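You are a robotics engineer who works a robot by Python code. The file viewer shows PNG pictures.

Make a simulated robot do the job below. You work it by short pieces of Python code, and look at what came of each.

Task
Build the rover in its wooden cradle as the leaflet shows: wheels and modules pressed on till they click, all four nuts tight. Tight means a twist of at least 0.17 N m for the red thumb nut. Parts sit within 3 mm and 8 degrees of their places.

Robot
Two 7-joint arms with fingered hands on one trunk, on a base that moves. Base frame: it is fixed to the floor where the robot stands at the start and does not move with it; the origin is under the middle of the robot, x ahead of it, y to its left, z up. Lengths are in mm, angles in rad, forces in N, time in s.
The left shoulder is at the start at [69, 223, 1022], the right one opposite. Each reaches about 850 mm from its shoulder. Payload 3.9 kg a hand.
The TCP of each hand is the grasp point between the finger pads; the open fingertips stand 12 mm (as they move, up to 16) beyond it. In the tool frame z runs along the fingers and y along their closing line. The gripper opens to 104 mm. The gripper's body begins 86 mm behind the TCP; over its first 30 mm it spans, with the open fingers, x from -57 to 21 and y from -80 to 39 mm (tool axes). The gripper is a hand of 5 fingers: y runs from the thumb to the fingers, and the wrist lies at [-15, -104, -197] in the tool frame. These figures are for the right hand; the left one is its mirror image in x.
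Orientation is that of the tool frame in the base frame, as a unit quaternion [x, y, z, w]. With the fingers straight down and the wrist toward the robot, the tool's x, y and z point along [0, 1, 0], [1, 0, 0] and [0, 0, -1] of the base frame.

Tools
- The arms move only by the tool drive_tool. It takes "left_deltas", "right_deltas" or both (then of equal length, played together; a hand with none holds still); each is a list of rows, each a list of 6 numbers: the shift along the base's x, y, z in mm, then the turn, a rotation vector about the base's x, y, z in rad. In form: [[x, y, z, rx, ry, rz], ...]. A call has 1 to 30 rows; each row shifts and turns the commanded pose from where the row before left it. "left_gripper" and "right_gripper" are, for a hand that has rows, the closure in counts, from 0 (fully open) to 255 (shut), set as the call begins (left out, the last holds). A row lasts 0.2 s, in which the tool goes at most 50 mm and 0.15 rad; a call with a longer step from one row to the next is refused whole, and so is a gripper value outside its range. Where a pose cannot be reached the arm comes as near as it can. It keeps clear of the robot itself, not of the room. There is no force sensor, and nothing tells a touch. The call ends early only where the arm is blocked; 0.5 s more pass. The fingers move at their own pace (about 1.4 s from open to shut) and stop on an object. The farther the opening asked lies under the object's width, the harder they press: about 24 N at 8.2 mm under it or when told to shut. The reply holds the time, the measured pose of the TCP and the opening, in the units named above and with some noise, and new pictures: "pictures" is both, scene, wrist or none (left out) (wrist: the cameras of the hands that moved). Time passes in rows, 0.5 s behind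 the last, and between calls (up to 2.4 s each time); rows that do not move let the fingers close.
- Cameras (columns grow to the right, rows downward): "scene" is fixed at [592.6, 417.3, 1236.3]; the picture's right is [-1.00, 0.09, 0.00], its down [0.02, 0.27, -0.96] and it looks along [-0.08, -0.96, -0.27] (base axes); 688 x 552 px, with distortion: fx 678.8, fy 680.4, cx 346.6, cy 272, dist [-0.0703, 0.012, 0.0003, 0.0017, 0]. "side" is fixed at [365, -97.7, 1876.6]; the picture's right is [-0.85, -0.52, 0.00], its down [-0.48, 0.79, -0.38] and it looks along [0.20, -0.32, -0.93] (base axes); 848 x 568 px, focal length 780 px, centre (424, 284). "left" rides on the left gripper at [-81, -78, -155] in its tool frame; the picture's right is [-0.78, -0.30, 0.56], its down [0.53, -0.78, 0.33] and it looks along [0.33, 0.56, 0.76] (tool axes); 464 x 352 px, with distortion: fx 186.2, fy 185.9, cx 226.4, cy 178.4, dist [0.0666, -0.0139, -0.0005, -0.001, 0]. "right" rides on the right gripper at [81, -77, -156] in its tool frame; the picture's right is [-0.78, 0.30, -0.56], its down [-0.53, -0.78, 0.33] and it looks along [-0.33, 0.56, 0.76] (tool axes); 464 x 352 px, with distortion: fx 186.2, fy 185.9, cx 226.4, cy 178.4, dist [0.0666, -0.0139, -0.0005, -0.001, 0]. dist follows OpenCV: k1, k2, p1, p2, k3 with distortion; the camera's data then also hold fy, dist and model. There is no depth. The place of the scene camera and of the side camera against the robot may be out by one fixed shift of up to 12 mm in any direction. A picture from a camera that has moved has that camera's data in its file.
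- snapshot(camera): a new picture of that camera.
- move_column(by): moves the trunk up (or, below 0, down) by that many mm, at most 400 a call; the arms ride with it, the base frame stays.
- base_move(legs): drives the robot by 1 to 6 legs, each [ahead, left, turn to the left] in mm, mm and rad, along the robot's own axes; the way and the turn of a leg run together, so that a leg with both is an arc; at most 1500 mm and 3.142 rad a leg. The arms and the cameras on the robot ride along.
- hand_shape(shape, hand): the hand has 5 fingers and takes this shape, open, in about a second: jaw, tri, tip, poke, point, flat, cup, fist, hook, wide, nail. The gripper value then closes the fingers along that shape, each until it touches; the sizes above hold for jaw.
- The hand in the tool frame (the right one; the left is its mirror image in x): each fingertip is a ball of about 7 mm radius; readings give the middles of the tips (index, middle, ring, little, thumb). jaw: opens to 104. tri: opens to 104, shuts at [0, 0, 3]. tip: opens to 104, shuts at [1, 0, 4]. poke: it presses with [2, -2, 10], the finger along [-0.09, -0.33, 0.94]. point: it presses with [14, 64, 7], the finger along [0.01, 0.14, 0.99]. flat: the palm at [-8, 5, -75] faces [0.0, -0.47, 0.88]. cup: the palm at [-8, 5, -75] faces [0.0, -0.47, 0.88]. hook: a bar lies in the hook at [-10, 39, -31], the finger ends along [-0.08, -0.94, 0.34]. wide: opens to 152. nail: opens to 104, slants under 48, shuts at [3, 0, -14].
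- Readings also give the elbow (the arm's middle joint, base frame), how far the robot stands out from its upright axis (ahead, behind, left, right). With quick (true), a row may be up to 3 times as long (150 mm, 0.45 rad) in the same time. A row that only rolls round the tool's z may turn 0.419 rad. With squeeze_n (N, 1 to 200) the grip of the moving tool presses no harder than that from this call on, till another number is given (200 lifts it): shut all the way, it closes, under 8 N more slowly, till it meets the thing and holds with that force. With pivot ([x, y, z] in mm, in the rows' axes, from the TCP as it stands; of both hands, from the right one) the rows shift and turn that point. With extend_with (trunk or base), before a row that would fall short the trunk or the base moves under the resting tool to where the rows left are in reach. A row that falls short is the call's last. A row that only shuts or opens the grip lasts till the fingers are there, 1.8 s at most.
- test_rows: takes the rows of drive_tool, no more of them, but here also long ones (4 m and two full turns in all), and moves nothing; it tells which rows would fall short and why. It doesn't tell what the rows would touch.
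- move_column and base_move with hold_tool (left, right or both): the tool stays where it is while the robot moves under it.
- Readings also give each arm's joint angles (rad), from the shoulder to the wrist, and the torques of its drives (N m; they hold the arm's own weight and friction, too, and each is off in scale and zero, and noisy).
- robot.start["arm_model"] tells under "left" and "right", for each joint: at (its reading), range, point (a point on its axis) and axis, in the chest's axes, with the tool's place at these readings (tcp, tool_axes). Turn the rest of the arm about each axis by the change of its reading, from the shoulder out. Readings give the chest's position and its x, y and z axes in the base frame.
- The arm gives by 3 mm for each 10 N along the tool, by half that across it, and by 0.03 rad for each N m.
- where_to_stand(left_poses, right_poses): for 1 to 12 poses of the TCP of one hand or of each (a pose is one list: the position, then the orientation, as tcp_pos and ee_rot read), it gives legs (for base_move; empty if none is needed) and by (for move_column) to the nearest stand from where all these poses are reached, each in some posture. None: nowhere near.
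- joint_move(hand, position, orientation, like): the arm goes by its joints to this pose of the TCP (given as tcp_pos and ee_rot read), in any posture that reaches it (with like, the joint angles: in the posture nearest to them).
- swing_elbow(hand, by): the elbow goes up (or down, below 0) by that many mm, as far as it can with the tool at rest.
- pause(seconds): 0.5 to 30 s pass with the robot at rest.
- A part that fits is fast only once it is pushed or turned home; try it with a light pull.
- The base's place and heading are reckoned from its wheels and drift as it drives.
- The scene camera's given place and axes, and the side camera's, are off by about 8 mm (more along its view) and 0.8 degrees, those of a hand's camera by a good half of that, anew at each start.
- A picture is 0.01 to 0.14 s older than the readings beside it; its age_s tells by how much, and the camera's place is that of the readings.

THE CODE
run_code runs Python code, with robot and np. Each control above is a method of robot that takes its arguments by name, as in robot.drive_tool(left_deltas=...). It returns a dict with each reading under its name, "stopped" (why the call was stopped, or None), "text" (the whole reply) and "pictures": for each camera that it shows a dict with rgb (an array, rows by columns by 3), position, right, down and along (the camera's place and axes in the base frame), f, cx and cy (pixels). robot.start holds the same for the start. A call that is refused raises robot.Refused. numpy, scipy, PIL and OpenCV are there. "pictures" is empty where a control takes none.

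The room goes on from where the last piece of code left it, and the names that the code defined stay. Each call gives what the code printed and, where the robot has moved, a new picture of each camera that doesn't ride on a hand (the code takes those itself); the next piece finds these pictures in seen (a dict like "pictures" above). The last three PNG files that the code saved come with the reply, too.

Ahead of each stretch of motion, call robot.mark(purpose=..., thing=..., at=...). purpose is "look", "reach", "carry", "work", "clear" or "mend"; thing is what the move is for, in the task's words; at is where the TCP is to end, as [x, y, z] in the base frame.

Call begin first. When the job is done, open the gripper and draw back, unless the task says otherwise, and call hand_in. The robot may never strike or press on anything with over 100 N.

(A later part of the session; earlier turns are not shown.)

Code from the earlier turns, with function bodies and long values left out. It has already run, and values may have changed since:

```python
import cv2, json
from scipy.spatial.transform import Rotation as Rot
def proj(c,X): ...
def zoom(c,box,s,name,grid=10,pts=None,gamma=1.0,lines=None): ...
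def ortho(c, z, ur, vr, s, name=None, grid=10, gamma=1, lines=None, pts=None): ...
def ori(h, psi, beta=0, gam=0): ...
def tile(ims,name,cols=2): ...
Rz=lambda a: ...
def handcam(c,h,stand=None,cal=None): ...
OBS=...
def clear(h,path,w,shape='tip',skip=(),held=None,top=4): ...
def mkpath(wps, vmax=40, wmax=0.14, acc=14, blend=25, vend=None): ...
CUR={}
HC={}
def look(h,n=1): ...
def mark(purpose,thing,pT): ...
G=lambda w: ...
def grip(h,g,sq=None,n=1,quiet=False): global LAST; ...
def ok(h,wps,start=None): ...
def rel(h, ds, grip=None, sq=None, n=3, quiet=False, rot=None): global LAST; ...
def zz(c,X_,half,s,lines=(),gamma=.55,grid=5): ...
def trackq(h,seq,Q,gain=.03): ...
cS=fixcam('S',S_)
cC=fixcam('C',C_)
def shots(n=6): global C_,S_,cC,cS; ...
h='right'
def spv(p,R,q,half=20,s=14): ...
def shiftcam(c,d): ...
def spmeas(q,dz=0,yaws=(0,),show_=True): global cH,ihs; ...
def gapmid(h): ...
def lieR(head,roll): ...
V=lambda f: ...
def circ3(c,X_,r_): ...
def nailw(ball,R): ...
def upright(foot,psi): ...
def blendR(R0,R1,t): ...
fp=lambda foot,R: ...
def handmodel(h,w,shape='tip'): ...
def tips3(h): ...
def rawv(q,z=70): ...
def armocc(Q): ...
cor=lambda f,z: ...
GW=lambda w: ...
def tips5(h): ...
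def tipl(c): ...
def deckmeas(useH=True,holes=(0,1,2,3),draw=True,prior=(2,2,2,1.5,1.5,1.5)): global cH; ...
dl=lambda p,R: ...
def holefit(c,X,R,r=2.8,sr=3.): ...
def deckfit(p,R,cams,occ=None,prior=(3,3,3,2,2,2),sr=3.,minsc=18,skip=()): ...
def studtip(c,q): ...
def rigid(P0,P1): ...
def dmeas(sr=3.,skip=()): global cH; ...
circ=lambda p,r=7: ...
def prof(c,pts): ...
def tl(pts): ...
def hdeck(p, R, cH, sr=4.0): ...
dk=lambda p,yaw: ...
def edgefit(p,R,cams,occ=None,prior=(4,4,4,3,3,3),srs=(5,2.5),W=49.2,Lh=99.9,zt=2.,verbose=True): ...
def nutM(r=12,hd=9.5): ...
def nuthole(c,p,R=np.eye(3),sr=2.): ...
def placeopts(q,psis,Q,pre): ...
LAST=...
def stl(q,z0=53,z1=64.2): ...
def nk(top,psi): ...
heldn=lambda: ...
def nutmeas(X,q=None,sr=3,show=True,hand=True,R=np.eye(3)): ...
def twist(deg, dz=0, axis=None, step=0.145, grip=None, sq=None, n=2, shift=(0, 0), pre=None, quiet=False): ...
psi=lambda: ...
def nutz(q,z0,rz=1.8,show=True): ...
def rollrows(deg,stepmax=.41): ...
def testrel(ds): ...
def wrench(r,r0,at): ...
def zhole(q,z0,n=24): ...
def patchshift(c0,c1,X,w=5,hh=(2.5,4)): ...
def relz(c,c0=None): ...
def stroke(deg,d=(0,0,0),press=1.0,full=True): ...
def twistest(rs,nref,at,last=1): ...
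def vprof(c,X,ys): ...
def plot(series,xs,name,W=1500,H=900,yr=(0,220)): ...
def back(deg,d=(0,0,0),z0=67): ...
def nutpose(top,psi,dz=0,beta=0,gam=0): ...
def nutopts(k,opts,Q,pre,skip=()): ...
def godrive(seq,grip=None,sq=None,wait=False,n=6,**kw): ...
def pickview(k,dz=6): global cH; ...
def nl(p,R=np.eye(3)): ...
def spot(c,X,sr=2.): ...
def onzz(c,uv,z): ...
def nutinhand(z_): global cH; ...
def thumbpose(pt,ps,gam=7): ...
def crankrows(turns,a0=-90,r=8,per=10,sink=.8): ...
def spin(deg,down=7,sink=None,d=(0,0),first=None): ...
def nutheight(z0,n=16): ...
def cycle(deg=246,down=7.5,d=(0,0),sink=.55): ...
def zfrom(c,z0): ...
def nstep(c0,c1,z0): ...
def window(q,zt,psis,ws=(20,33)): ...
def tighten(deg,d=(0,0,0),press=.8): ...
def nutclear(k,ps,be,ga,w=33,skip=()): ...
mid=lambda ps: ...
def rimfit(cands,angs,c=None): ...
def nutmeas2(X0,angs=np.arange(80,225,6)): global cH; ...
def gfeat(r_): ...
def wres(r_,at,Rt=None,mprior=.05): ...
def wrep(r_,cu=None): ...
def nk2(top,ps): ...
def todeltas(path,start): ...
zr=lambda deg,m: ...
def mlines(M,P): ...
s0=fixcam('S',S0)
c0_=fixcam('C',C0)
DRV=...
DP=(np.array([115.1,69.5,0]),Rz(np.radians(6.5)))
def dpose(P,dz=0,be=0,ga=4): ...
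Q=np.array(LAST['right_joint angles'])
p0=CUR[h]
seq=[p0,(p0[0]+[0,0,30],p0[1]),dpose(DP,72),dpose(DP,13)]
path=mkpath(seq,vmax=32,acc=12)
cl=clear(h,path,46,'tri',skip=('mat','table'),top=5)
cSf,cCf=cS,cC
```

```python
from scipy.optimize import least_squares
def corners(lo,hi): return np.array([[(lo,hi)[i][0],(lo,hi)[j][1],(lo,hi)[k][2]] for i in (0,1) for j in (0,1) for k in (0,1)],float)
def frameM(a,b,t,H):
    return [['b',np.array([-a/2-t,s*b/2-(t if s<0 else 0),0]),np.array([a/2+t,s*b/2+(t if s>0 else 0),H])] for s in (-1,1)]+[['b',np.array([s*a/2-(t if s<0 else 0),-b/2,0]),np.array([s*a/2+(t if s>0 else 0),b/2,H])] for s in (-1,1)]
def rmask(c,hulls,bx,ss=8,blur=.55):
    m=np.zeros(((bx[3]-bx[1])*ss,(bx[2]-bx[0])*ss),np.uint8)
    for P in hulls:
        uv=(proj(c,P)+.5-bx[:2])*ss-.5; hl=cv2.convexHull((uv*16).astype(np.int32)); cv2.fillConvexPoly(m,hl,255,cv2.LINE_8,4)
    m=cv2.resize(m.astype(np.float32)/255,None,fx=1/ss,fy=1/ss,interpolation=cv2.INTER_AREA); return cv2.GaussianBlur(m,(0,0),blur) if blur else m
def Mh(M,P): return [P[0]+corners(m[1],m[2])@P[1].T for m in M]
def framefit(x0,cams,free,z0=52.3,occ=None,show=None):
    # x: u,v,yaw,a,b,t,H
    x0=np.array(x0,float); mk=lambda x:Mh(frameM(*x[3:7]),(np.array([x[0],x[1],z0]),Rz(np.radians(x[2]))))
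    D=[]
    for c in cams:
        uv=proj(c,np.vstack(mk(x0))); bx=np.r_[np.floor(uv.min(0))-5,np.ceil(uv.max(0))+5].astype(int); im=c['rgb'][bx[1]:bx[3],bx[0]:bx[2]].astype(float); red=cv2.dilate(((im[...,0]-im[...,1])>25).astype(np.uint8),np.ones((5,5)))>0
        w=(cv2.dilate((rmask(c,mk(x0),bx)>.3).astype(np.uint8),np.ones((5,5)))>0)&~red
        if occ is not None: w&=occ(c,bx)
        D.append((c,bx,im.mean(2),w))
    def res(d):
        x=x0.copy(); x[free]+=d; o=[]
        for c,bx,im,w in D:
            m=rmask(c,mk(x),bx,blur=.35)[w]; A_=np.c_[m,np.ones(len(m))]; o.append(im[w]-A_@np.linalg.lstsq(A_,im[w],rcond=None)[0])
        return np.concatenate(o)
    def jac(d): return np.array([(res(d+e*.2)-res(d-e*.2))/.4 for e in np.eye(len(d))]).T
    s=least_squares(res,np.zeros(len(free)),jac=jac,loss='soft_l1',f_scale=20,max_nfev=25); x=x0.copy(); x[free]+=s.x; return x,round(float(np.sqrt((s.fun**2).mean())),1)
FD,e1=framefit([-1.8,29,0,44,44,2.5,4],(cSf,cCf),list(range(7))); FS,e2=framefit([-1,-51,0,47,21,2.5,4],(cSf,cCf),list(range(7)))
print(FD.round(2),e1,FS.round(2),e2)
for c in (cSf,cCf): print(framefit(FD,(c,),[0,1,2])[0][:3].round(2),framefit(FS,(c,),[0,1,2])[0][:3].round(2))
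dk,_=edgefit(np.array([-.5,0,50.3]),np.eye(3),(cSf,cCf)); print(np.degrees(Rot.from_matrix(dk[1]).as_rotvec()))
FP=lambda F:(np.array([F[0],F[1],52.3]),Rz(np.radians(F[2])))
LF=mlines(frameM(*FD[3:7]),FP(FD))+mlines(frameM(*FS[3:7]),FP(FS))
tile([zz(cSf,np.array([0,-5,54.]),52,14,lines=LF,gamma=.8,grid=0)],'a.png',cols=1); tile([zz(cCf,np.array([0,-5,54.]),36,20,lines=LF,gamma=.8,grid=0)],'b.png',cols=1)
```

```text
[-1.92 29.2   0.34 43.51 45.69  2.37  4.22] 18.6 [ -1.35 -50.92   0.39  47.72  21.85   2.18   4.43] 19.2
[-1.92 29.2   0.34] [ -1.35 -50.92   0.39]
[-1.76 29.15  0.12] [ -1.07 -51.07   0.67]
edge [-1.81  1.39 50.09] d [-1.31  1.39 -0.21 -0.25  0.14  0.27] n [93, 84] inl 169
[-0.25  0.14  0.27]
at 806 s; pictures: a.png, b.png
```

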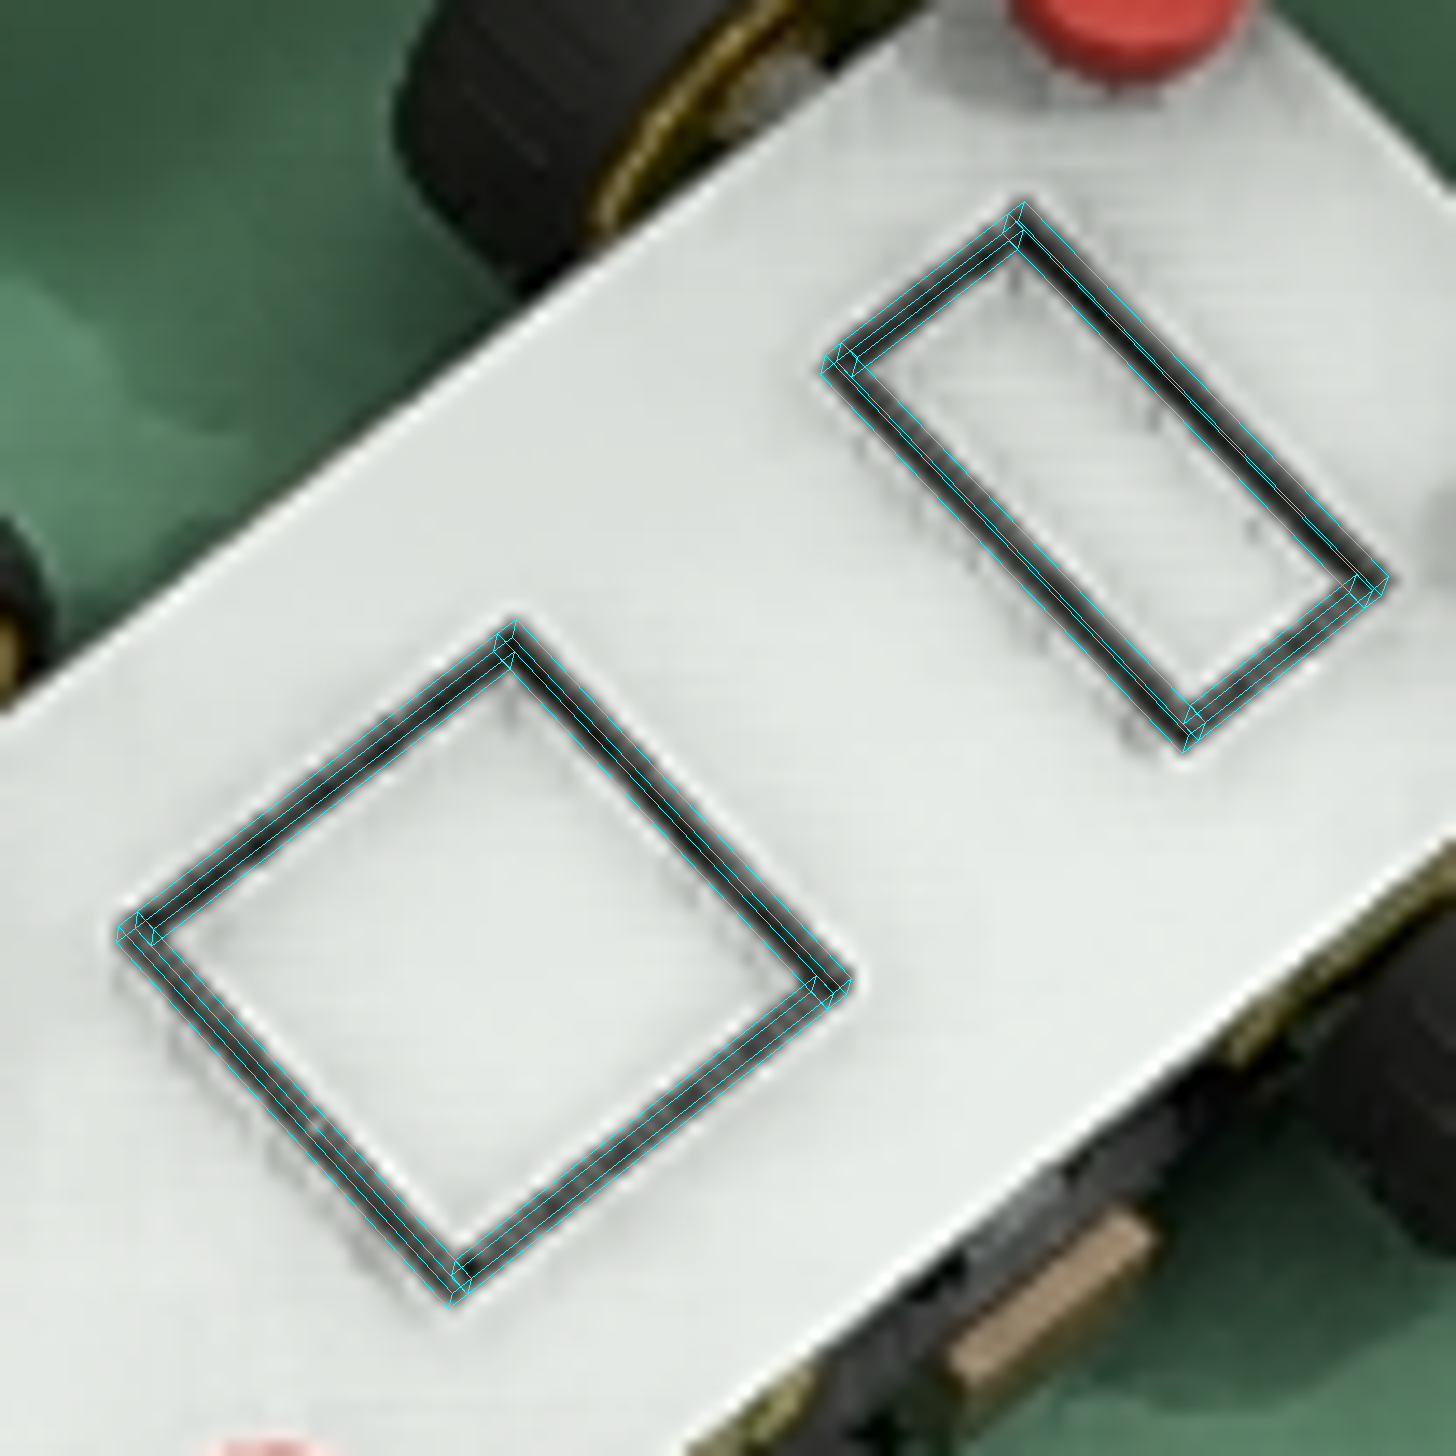

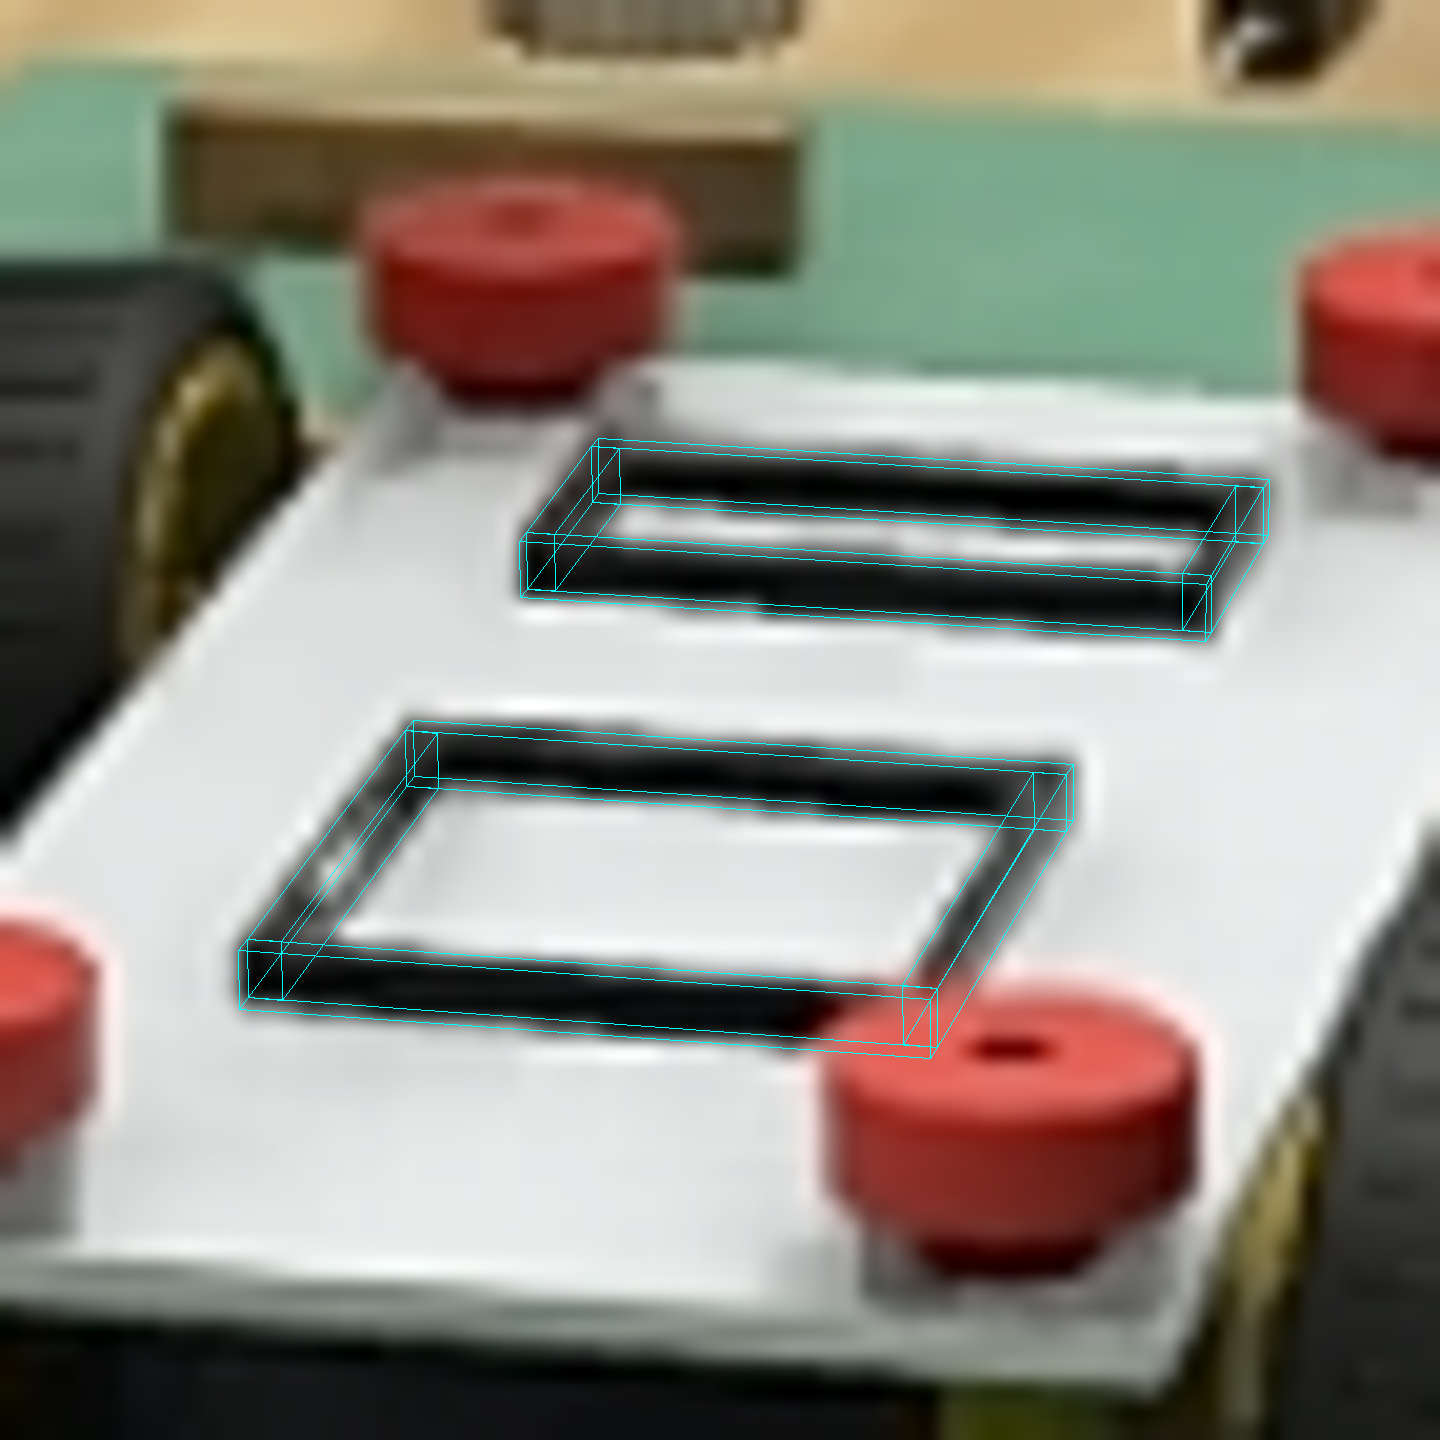

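```python
DRV[0]=['b',np.array([-21.,-22,6.6]),np.array([21.,22,8.9])]
r=rel(h,[(-.9,1,-7.5),(0,0,-5.3)],n=4); wrep(LAST)
r=grip(h,255,10,n=6); wrep(LAST); print(LAST['right_fingertips'])
shots(12); cH=handcam(HC[h],h); X=DP[0]+[0,0,14]; L=mlines(DRV,DP)
tile([zz(cS,X,30,13,lines=tipl(cS)+L,gamma=.7,grid=0),zz(cC,X,30,13,lines=tipl(cC)+L,gamma=.6,grid=0),zz(cH,X,48,8,lines=tipl(cH)+L,gamma=.7,grid=0),zz(cH,X,48,8,gamma=.7,grid=0)],'a.png')
```

```text
right t 807.0 at [114.5  65.5  21. ] err [-0.17 -0.67  0.71] [-0.29 -0.23 -0.45] w 45.0 idx [ 8.7 29.6  3.8] th [ -0.2 -31.4   3.8] q [ 1.46  0.18 -1.35  0.99  1.88 -1.18 -0.98]
   model: Ftool [0.1 0.2 0.3] twist 0.030 chi2 0.8
right t 808.2 at [115.1  65.5  21.2] err [ 0.36 -0.63  0.9 ] [-0.3  -0.23 -0.46] w 31.7 idx [ 8.8 21.4  3.8] th [  0.5 -22.6   3.3] q [ 1.46  0.18 -1.35  0.99  1.88 -1.18 -0.99]
   model: Ftool [0.2 0.2 0.1] twist -0.031 chi2 2.1
[[8.8, 21.4, 3.8], [-8.2, 22.8, 4.2], [-24.6, -6.9, -57.6], [-36.2, -7.3, -63.8], [0.5, -22.6, 3.3]]
at 808 s; pictures: scene, side, a.png
```

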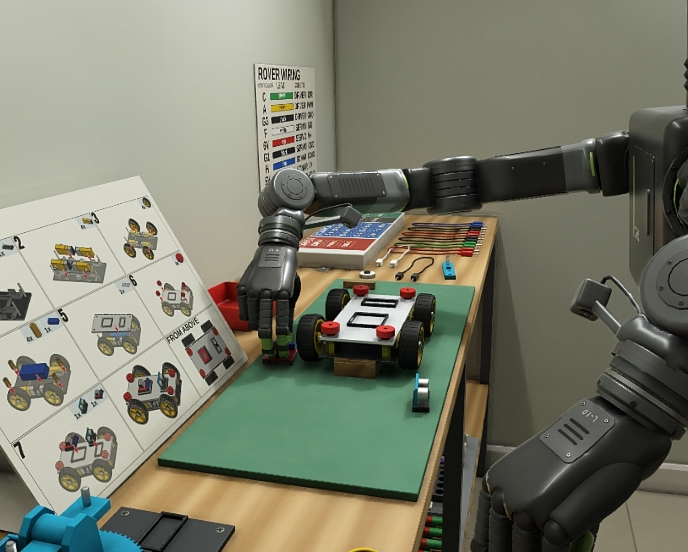

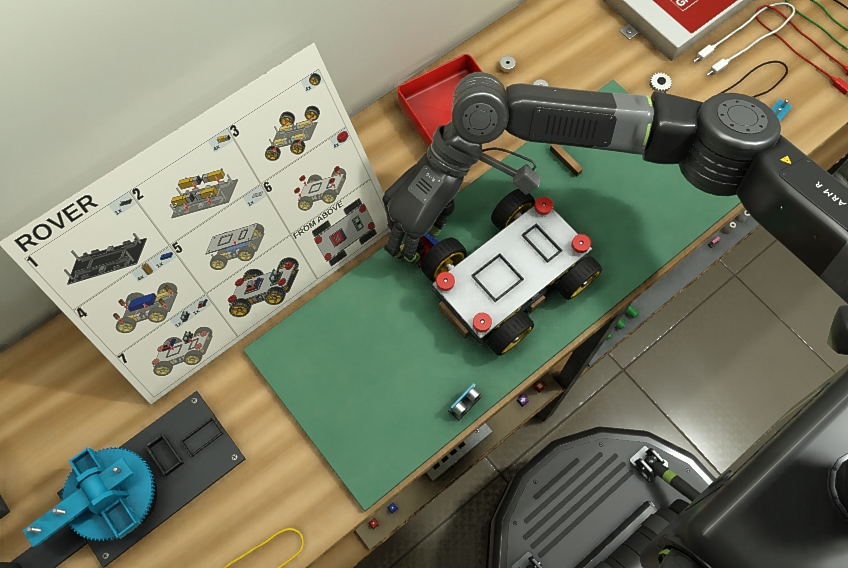

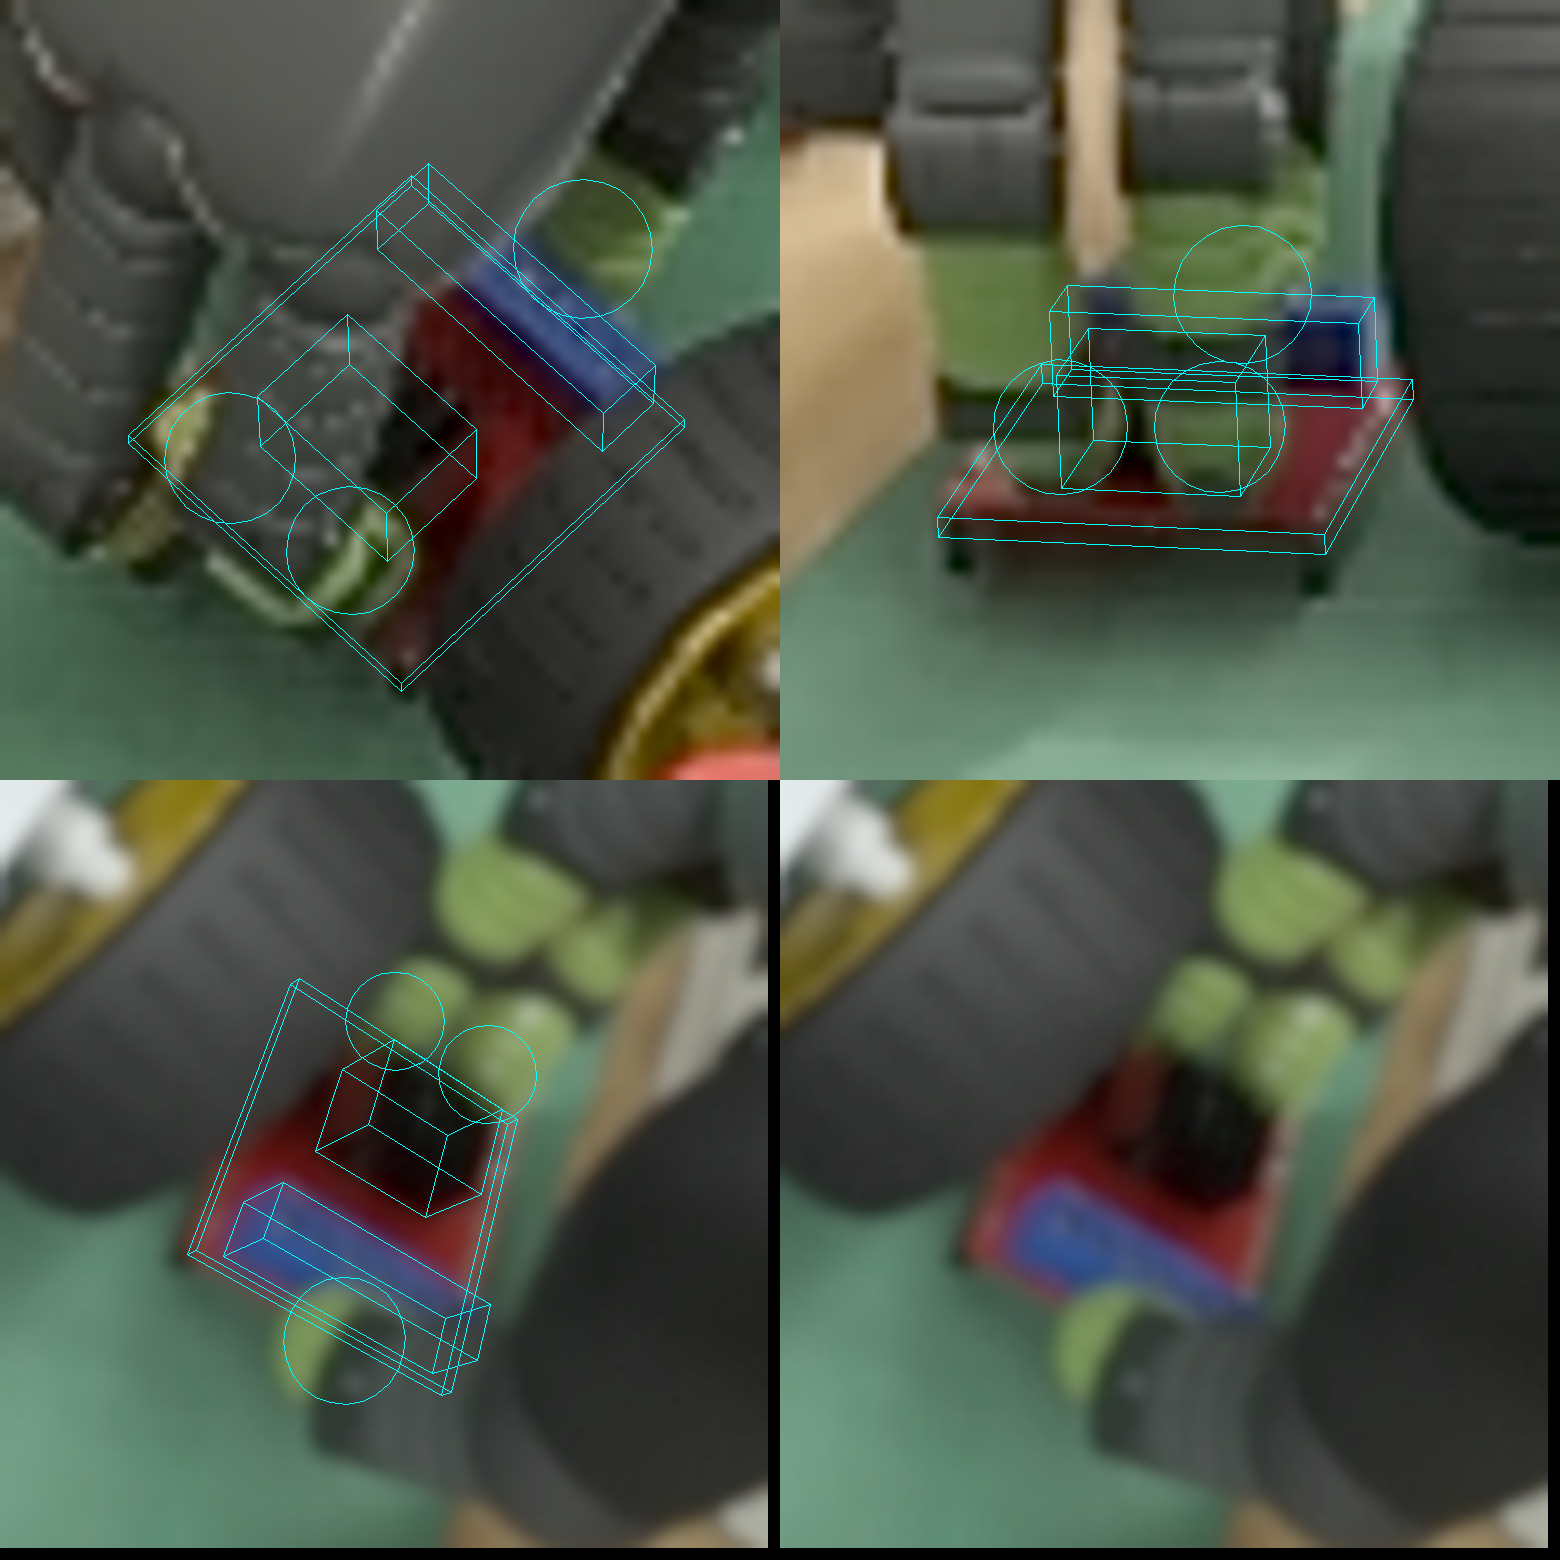

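```python
p,R=CUR[h]; IH=(R.T@(DP[0]+[0,-.8,0]-p),R.T@DP[1])
def tf(P,dz=0):
    R=P[1]@IH[1].T; return P[0]+[0,0,dz]-R@IH[0],R
def objP(): return CUR[h][0]+CUR[h][1]@IH[0],CUR[h][1]@IH[1]
TD=(np.array([-1.9,29.2,52.3]),Rz(np.radians(.3)))
held=np.array([[*(IH[0]+IH[1]@[x,y,3]),3.] for x in (-18,0,18) for y in (-19,0,19)])
for k in ('drv','drvt','drvh'): OBS.pop(k,None)
p0=CUR[h]; seq=[p0,(p0[0]+[0,0,82],p0[1]),tf(TD,32),tf(TD,8.5)]
path=mkpath(seq,vmax=28,acc=10); cl=clear(h,path,32,'tri',skip=('mat','table'),held=held,top=4); print(len(path),cl,ok(h,path))
if cl[0][0]>2:
    mark('carry','driver module',tf(TD)[0])
    r=godrive(seq,vmax=28,acc=10,n=8); print(LAST['right_fingertips'])
    shots(16); cH=handcam(HC[h],h); P=objP(); X=P[0]+[0,0,6]; L=mlines(DRV,P); LFD=mlines(frameM(*FD[3:7]),FP(FD))
    tile([zz(cS,X,30,13,lines=L,gamma=.7,grid=0),zz(cC,X,30,13,lines=L,gamma=.6,grid=0),zz(cH,X,48,8,lines=L+LFD,gamma=.7,grid=0),zz(cH,X,48,8,gamma=.7,grid=0)],'a.png')
```

```text
11 [(3.6, 'deckf', 'held', 10), (8.6, 'deck', 'held', 10), (12.5, 'Wfl', 'held', 1), (16.3, 'Mnl', 'held', 10)] True
right t 810.8 at [-3.5 27.4 81.6] err [-1.23  1.38 -0.35] [ 0.   -0.17  0.19] w 31.3 idx [ 8.8 21.4  3.8] th [  0.5 -22.6   3.3] q [ 1.55  0.53 -1.4   1.75  1.77 -1.03 -0.41]
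[[8.8, 21.4, 3.8], [-9.0, 22.1, 3.4], [-25.3, -3.8, -65.4], [-37.4, -6.6, -69.8], [0.5, -22.6, 3.3]]
at 811 s; pictures: scene, side, a.png
```

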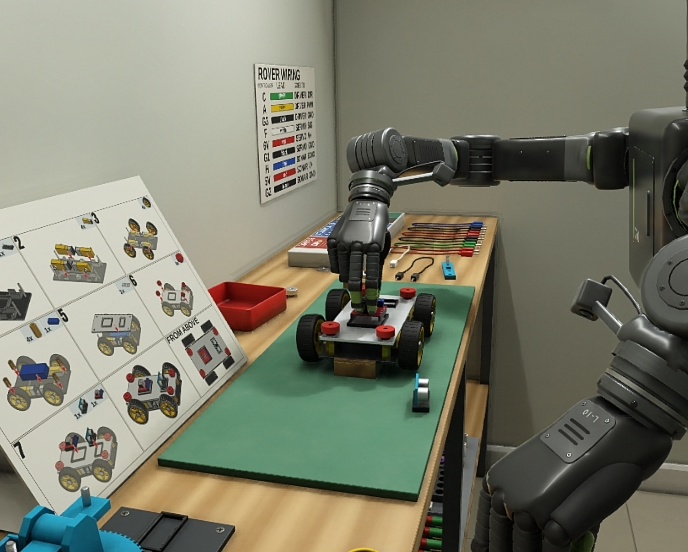

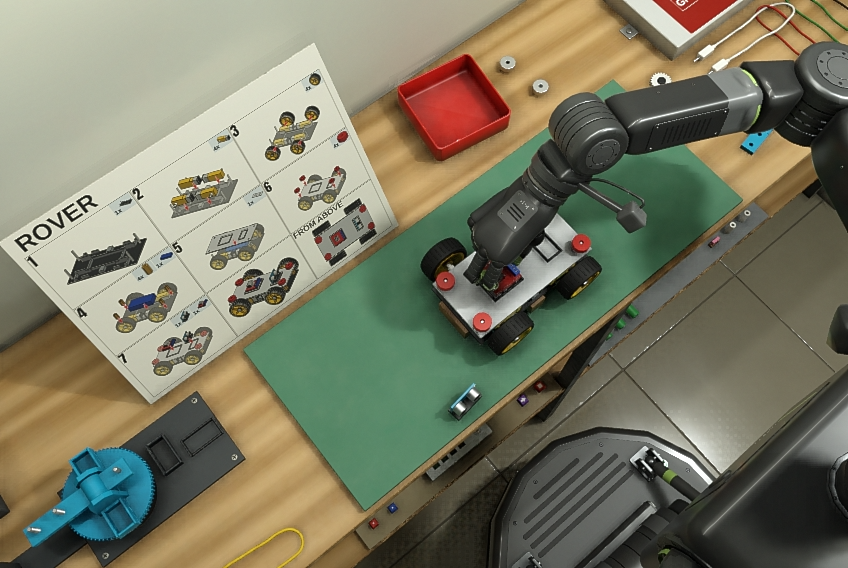

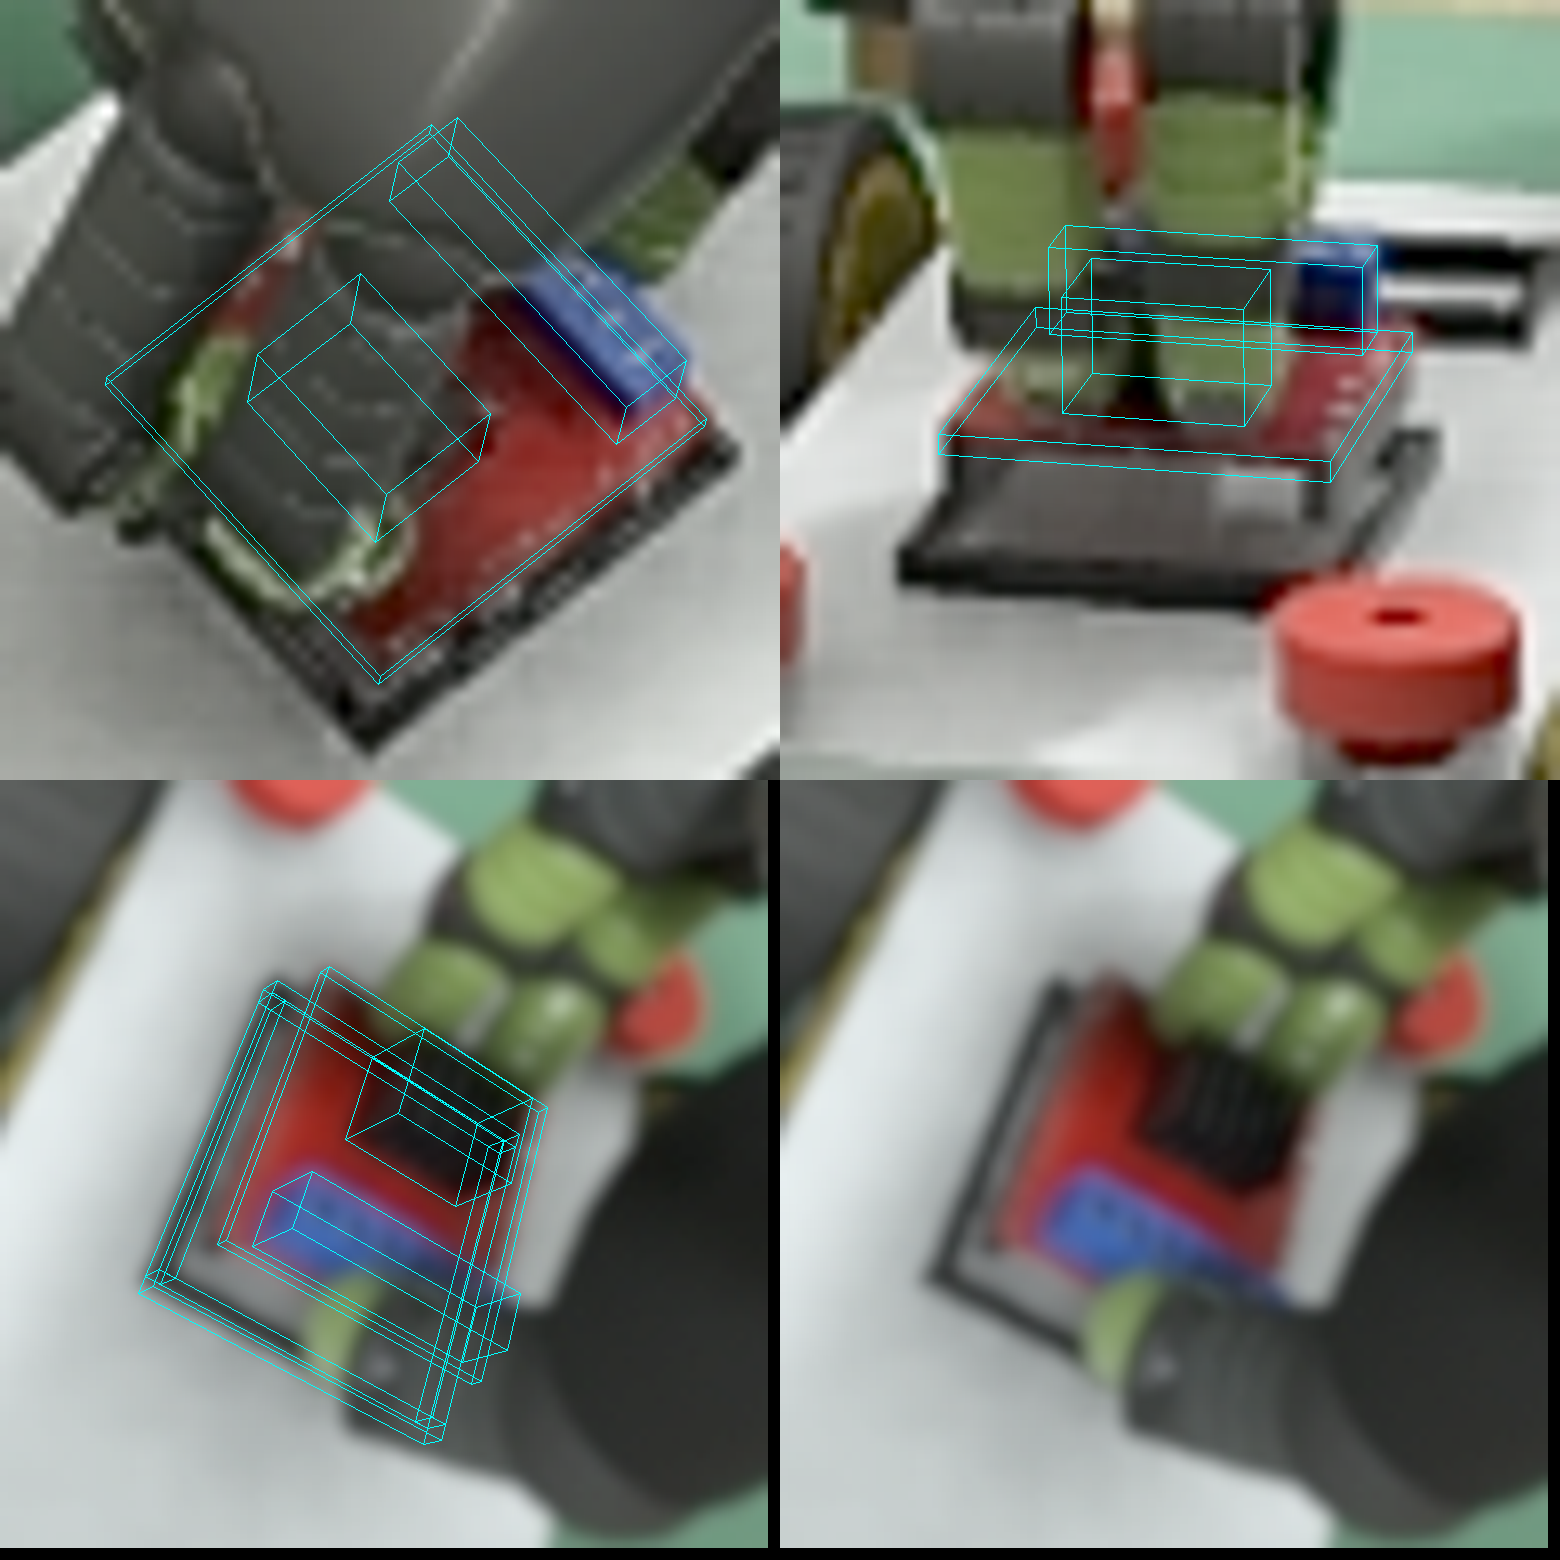

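```python
shots(32); print(P[0].round(2),np.degrees(Rot.from_matrix(P[1]).as_rotvec()).round(2))
zz(cS,X+[-6,0,0],26,28,gamma=.65,grid=5).save('a.png'); zz(cC,X+[0,0,-2],24,30,gamma=.55,grid=5).save('b.png')
```

```text
[-3.07 30.58 60.45] [ 0.   -0.17  0.49]
at 811 s; pictures: a.png, b.png
```

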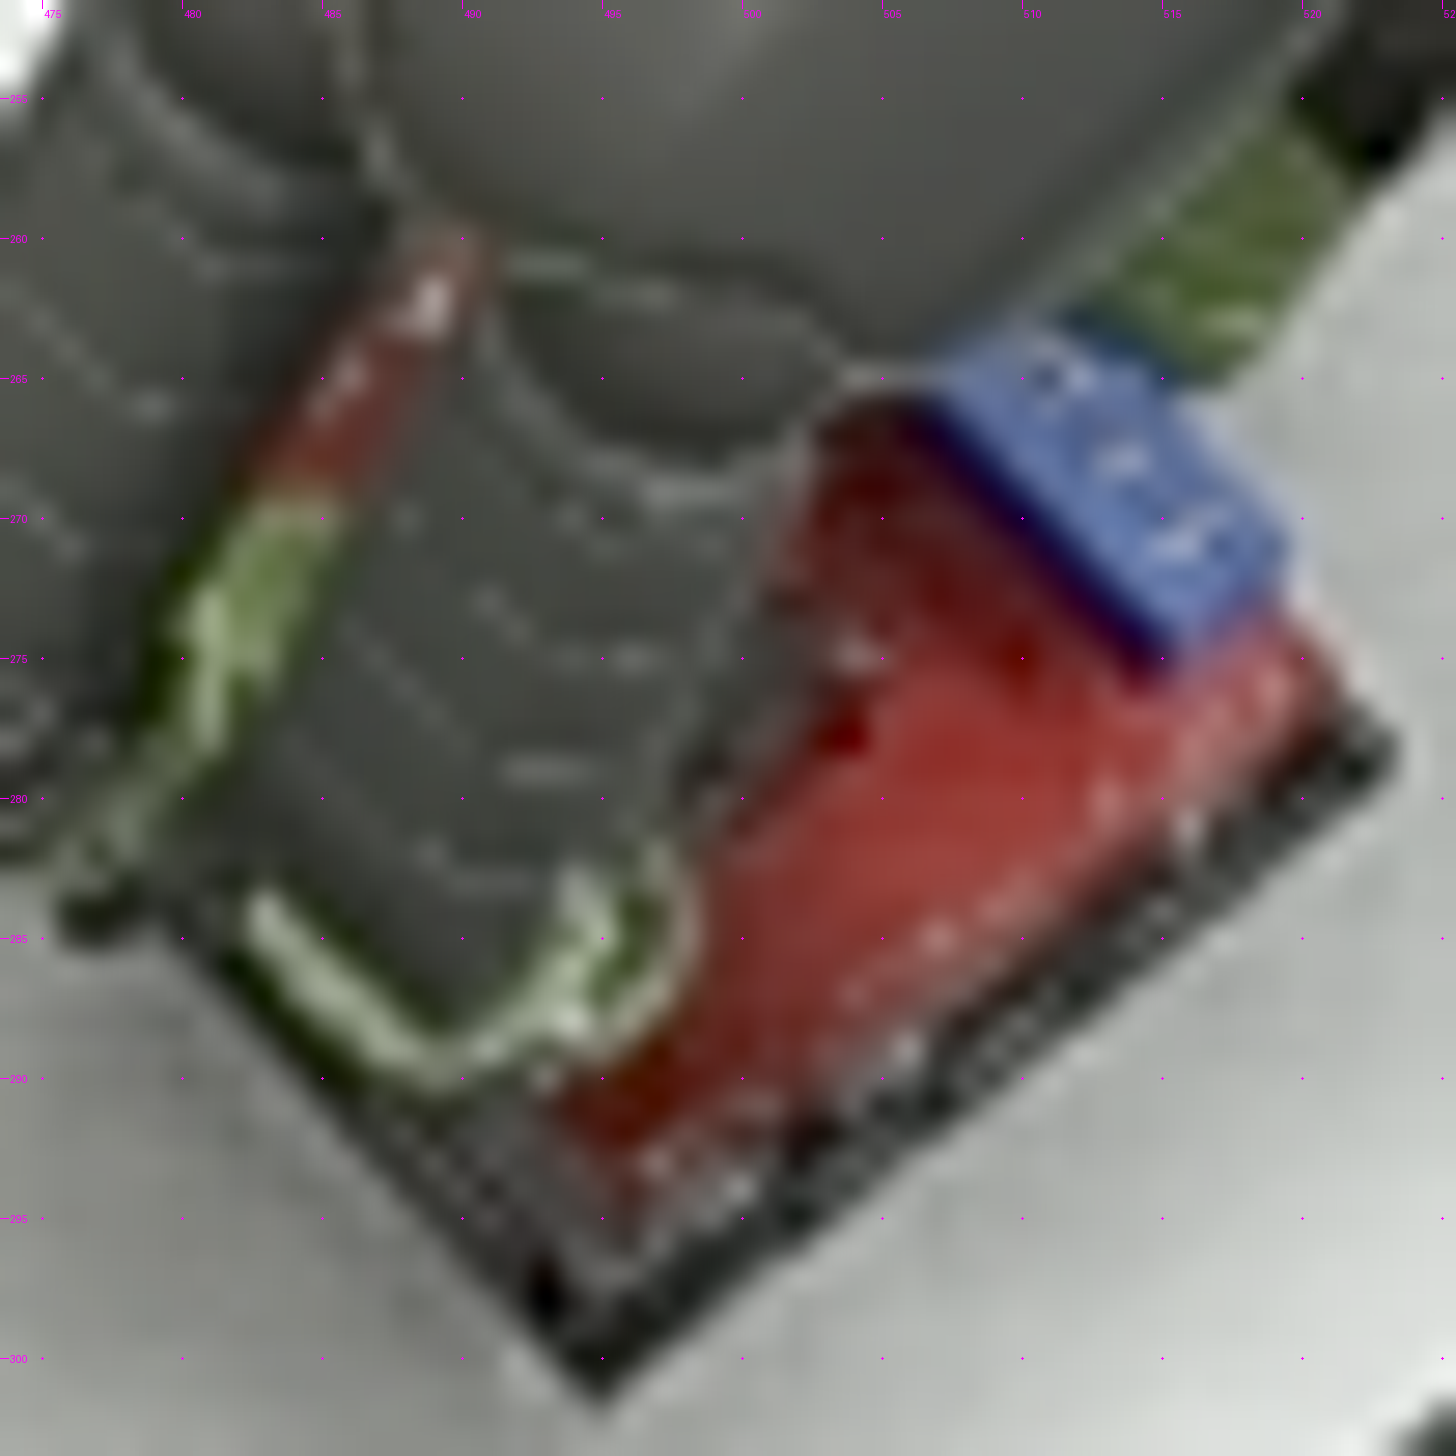

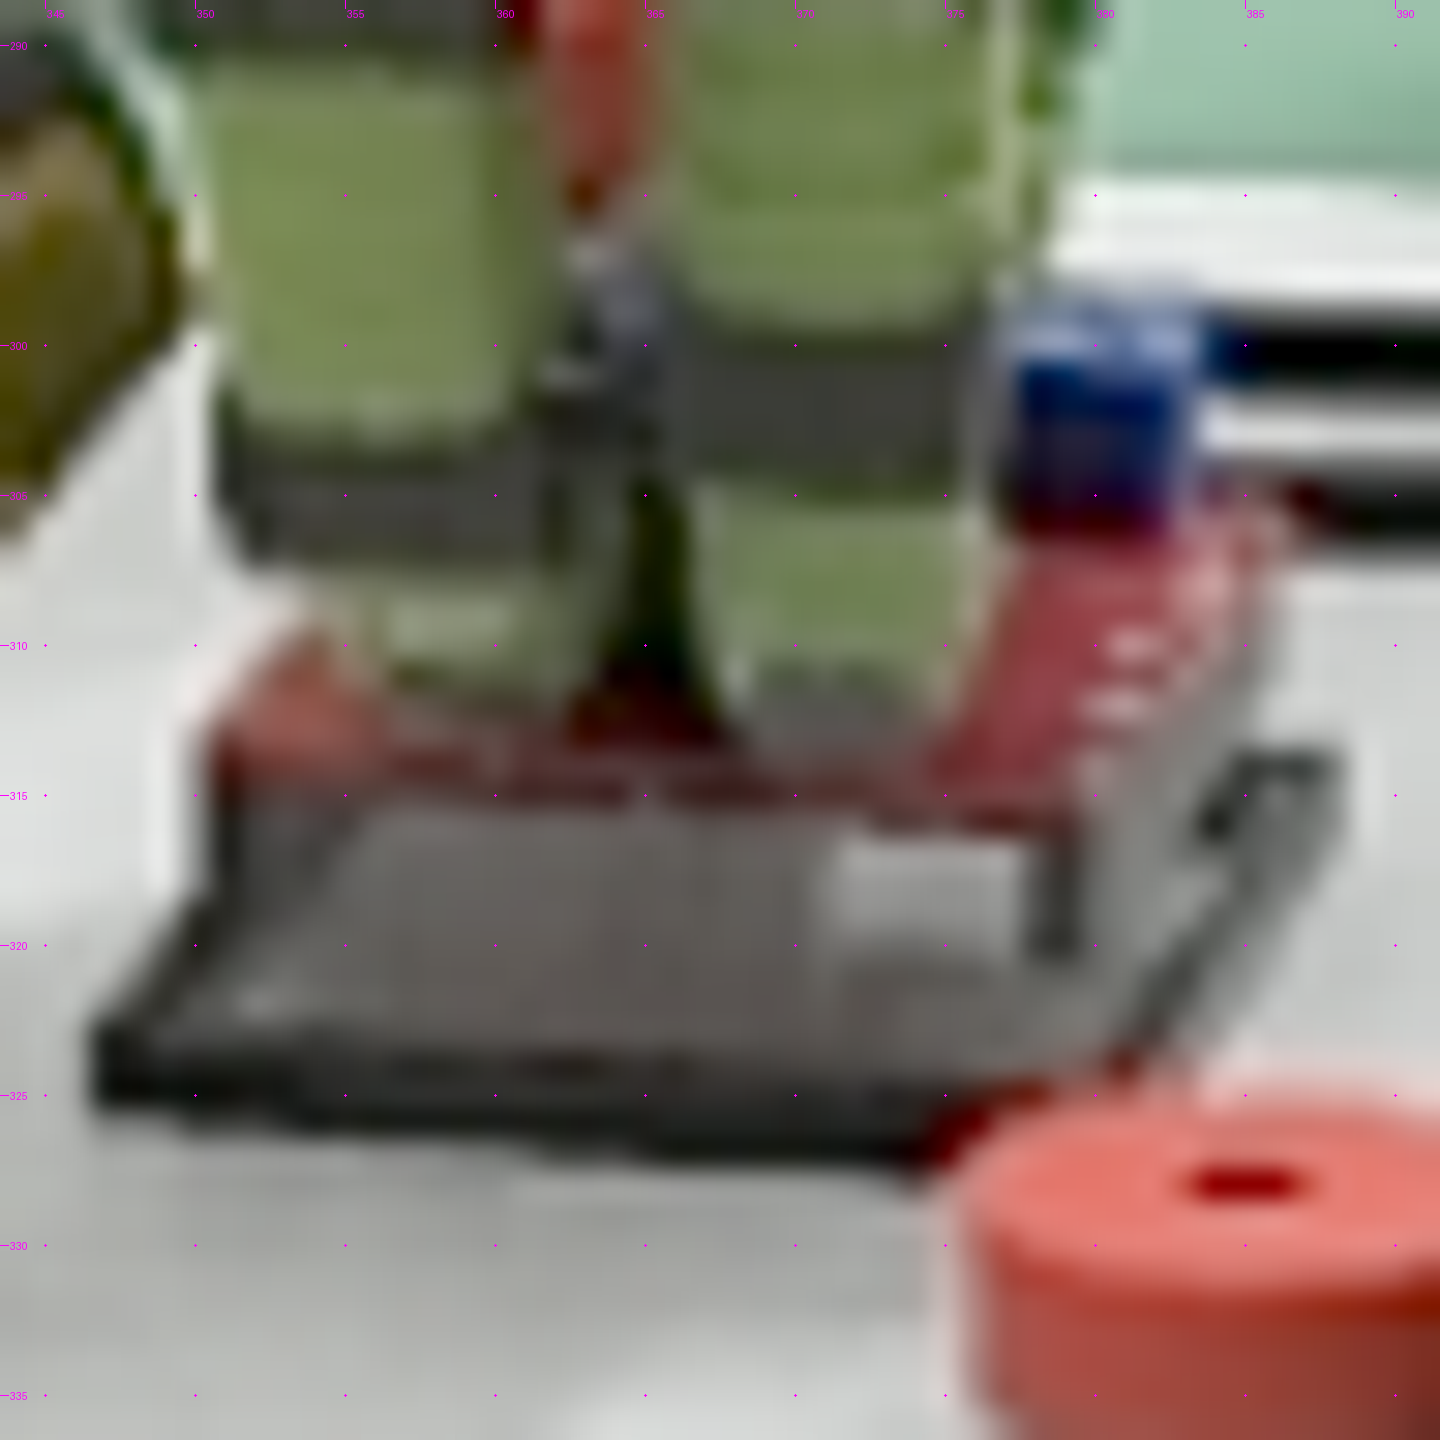

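```python
def ptfit(obs,P0,prior=(5,5,5,2.5,2.5,4)):
    upd=lambda x:(P0[0]+x[:3],Rot.from_rotvec(np.radians(x[3:])).as_matrix()@P0[1])
    def res(x):
        p,R=upd(x); return np.concatenate([(proj(c,p+R@np.array(Xm,float))[0]-uv)/.35 for c,Xm,uv in obs]+[x/np.array(prior)])
    s=least_squares(res,np.zeros(6),loss='soft_l1'); p,R=upd(s.x); print(p.round(2),np.degrees(Rot.from_matrix(R).as_rotvec()).round(2),(s.fun[:-6]*.35).round(1).reshape(-1,2).tolist(),'sd',np.sqrt(np.diag(np.linalg.inv(s.jac.T@s.jac))).round(2)); return p,R
obs=[(cS,(-21,22,6.6),(495.7,296.1)),(cS,(-21,-22,7.7),(521.5,276.3)),(cS,(-17.3,-21,18.8),(519.7,271.3)),(cS,(-17.3,-13,8.9),(514.6,276.1)),
     (cC,(21,22,6.6),(350.3,315.)),(cC,(-21,22,6.6),(379.7,316.6)),(cC,(-19.5,21.5,0.8),(378.6,320.6)),(cC,(-21,-22,8.9),(386.3,305.)),(cC,(-17.3,-13,18.8),(383.,300.6)),(cC,(-17.3,-13,8.9),(382.8,306.5))]
Pm=ptfit(obs,P)
def dml(P): return mlines(DRV,P)+[np.array([P[0]+P[1]@[x,y,z] for z in (6.6,.8)]) for x in (-19.5,19.5) for y in (-20.5,20.5)]
L=dml(Pm)
tile([zz(cS,X,30,13,lines=L,gamma=.7,grid=0),zz(cC,X,24,16,lines=L,gamma=.6,grid=0),zz(cH,X,39,10,lines=L+LFD,gamma=.7,grid=0),zz(cH,X,39,10,gamma=.7,grid=0)],'a.png')
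L0=dml(DP); X0=DP[0]+[0,0,10]; tile([zz(s0,X0,26,15,lines=L0,gamma=.7,grid=0),zz(c0_,X0,26,15,lines=L0,gamma=.6,grid=0)],'b.png')
```

```text
[-3.64 30.02 61.52] [-0.5   0.7  -0.78] [[0.0, -0.3], [-0.1, -0.2], [0.1, -0.1], [-0.2, 1.5], [-0.4, -0.1], [0.2, 0.2], [0.3, 0.0], [0.5, 0.0], [-0.3, -0.5], [0.0, 0.4]] sd [0.28 0.43 0.38 0.77 0.9  0.65]
at 811 s; pictures: a.png, b.png
```

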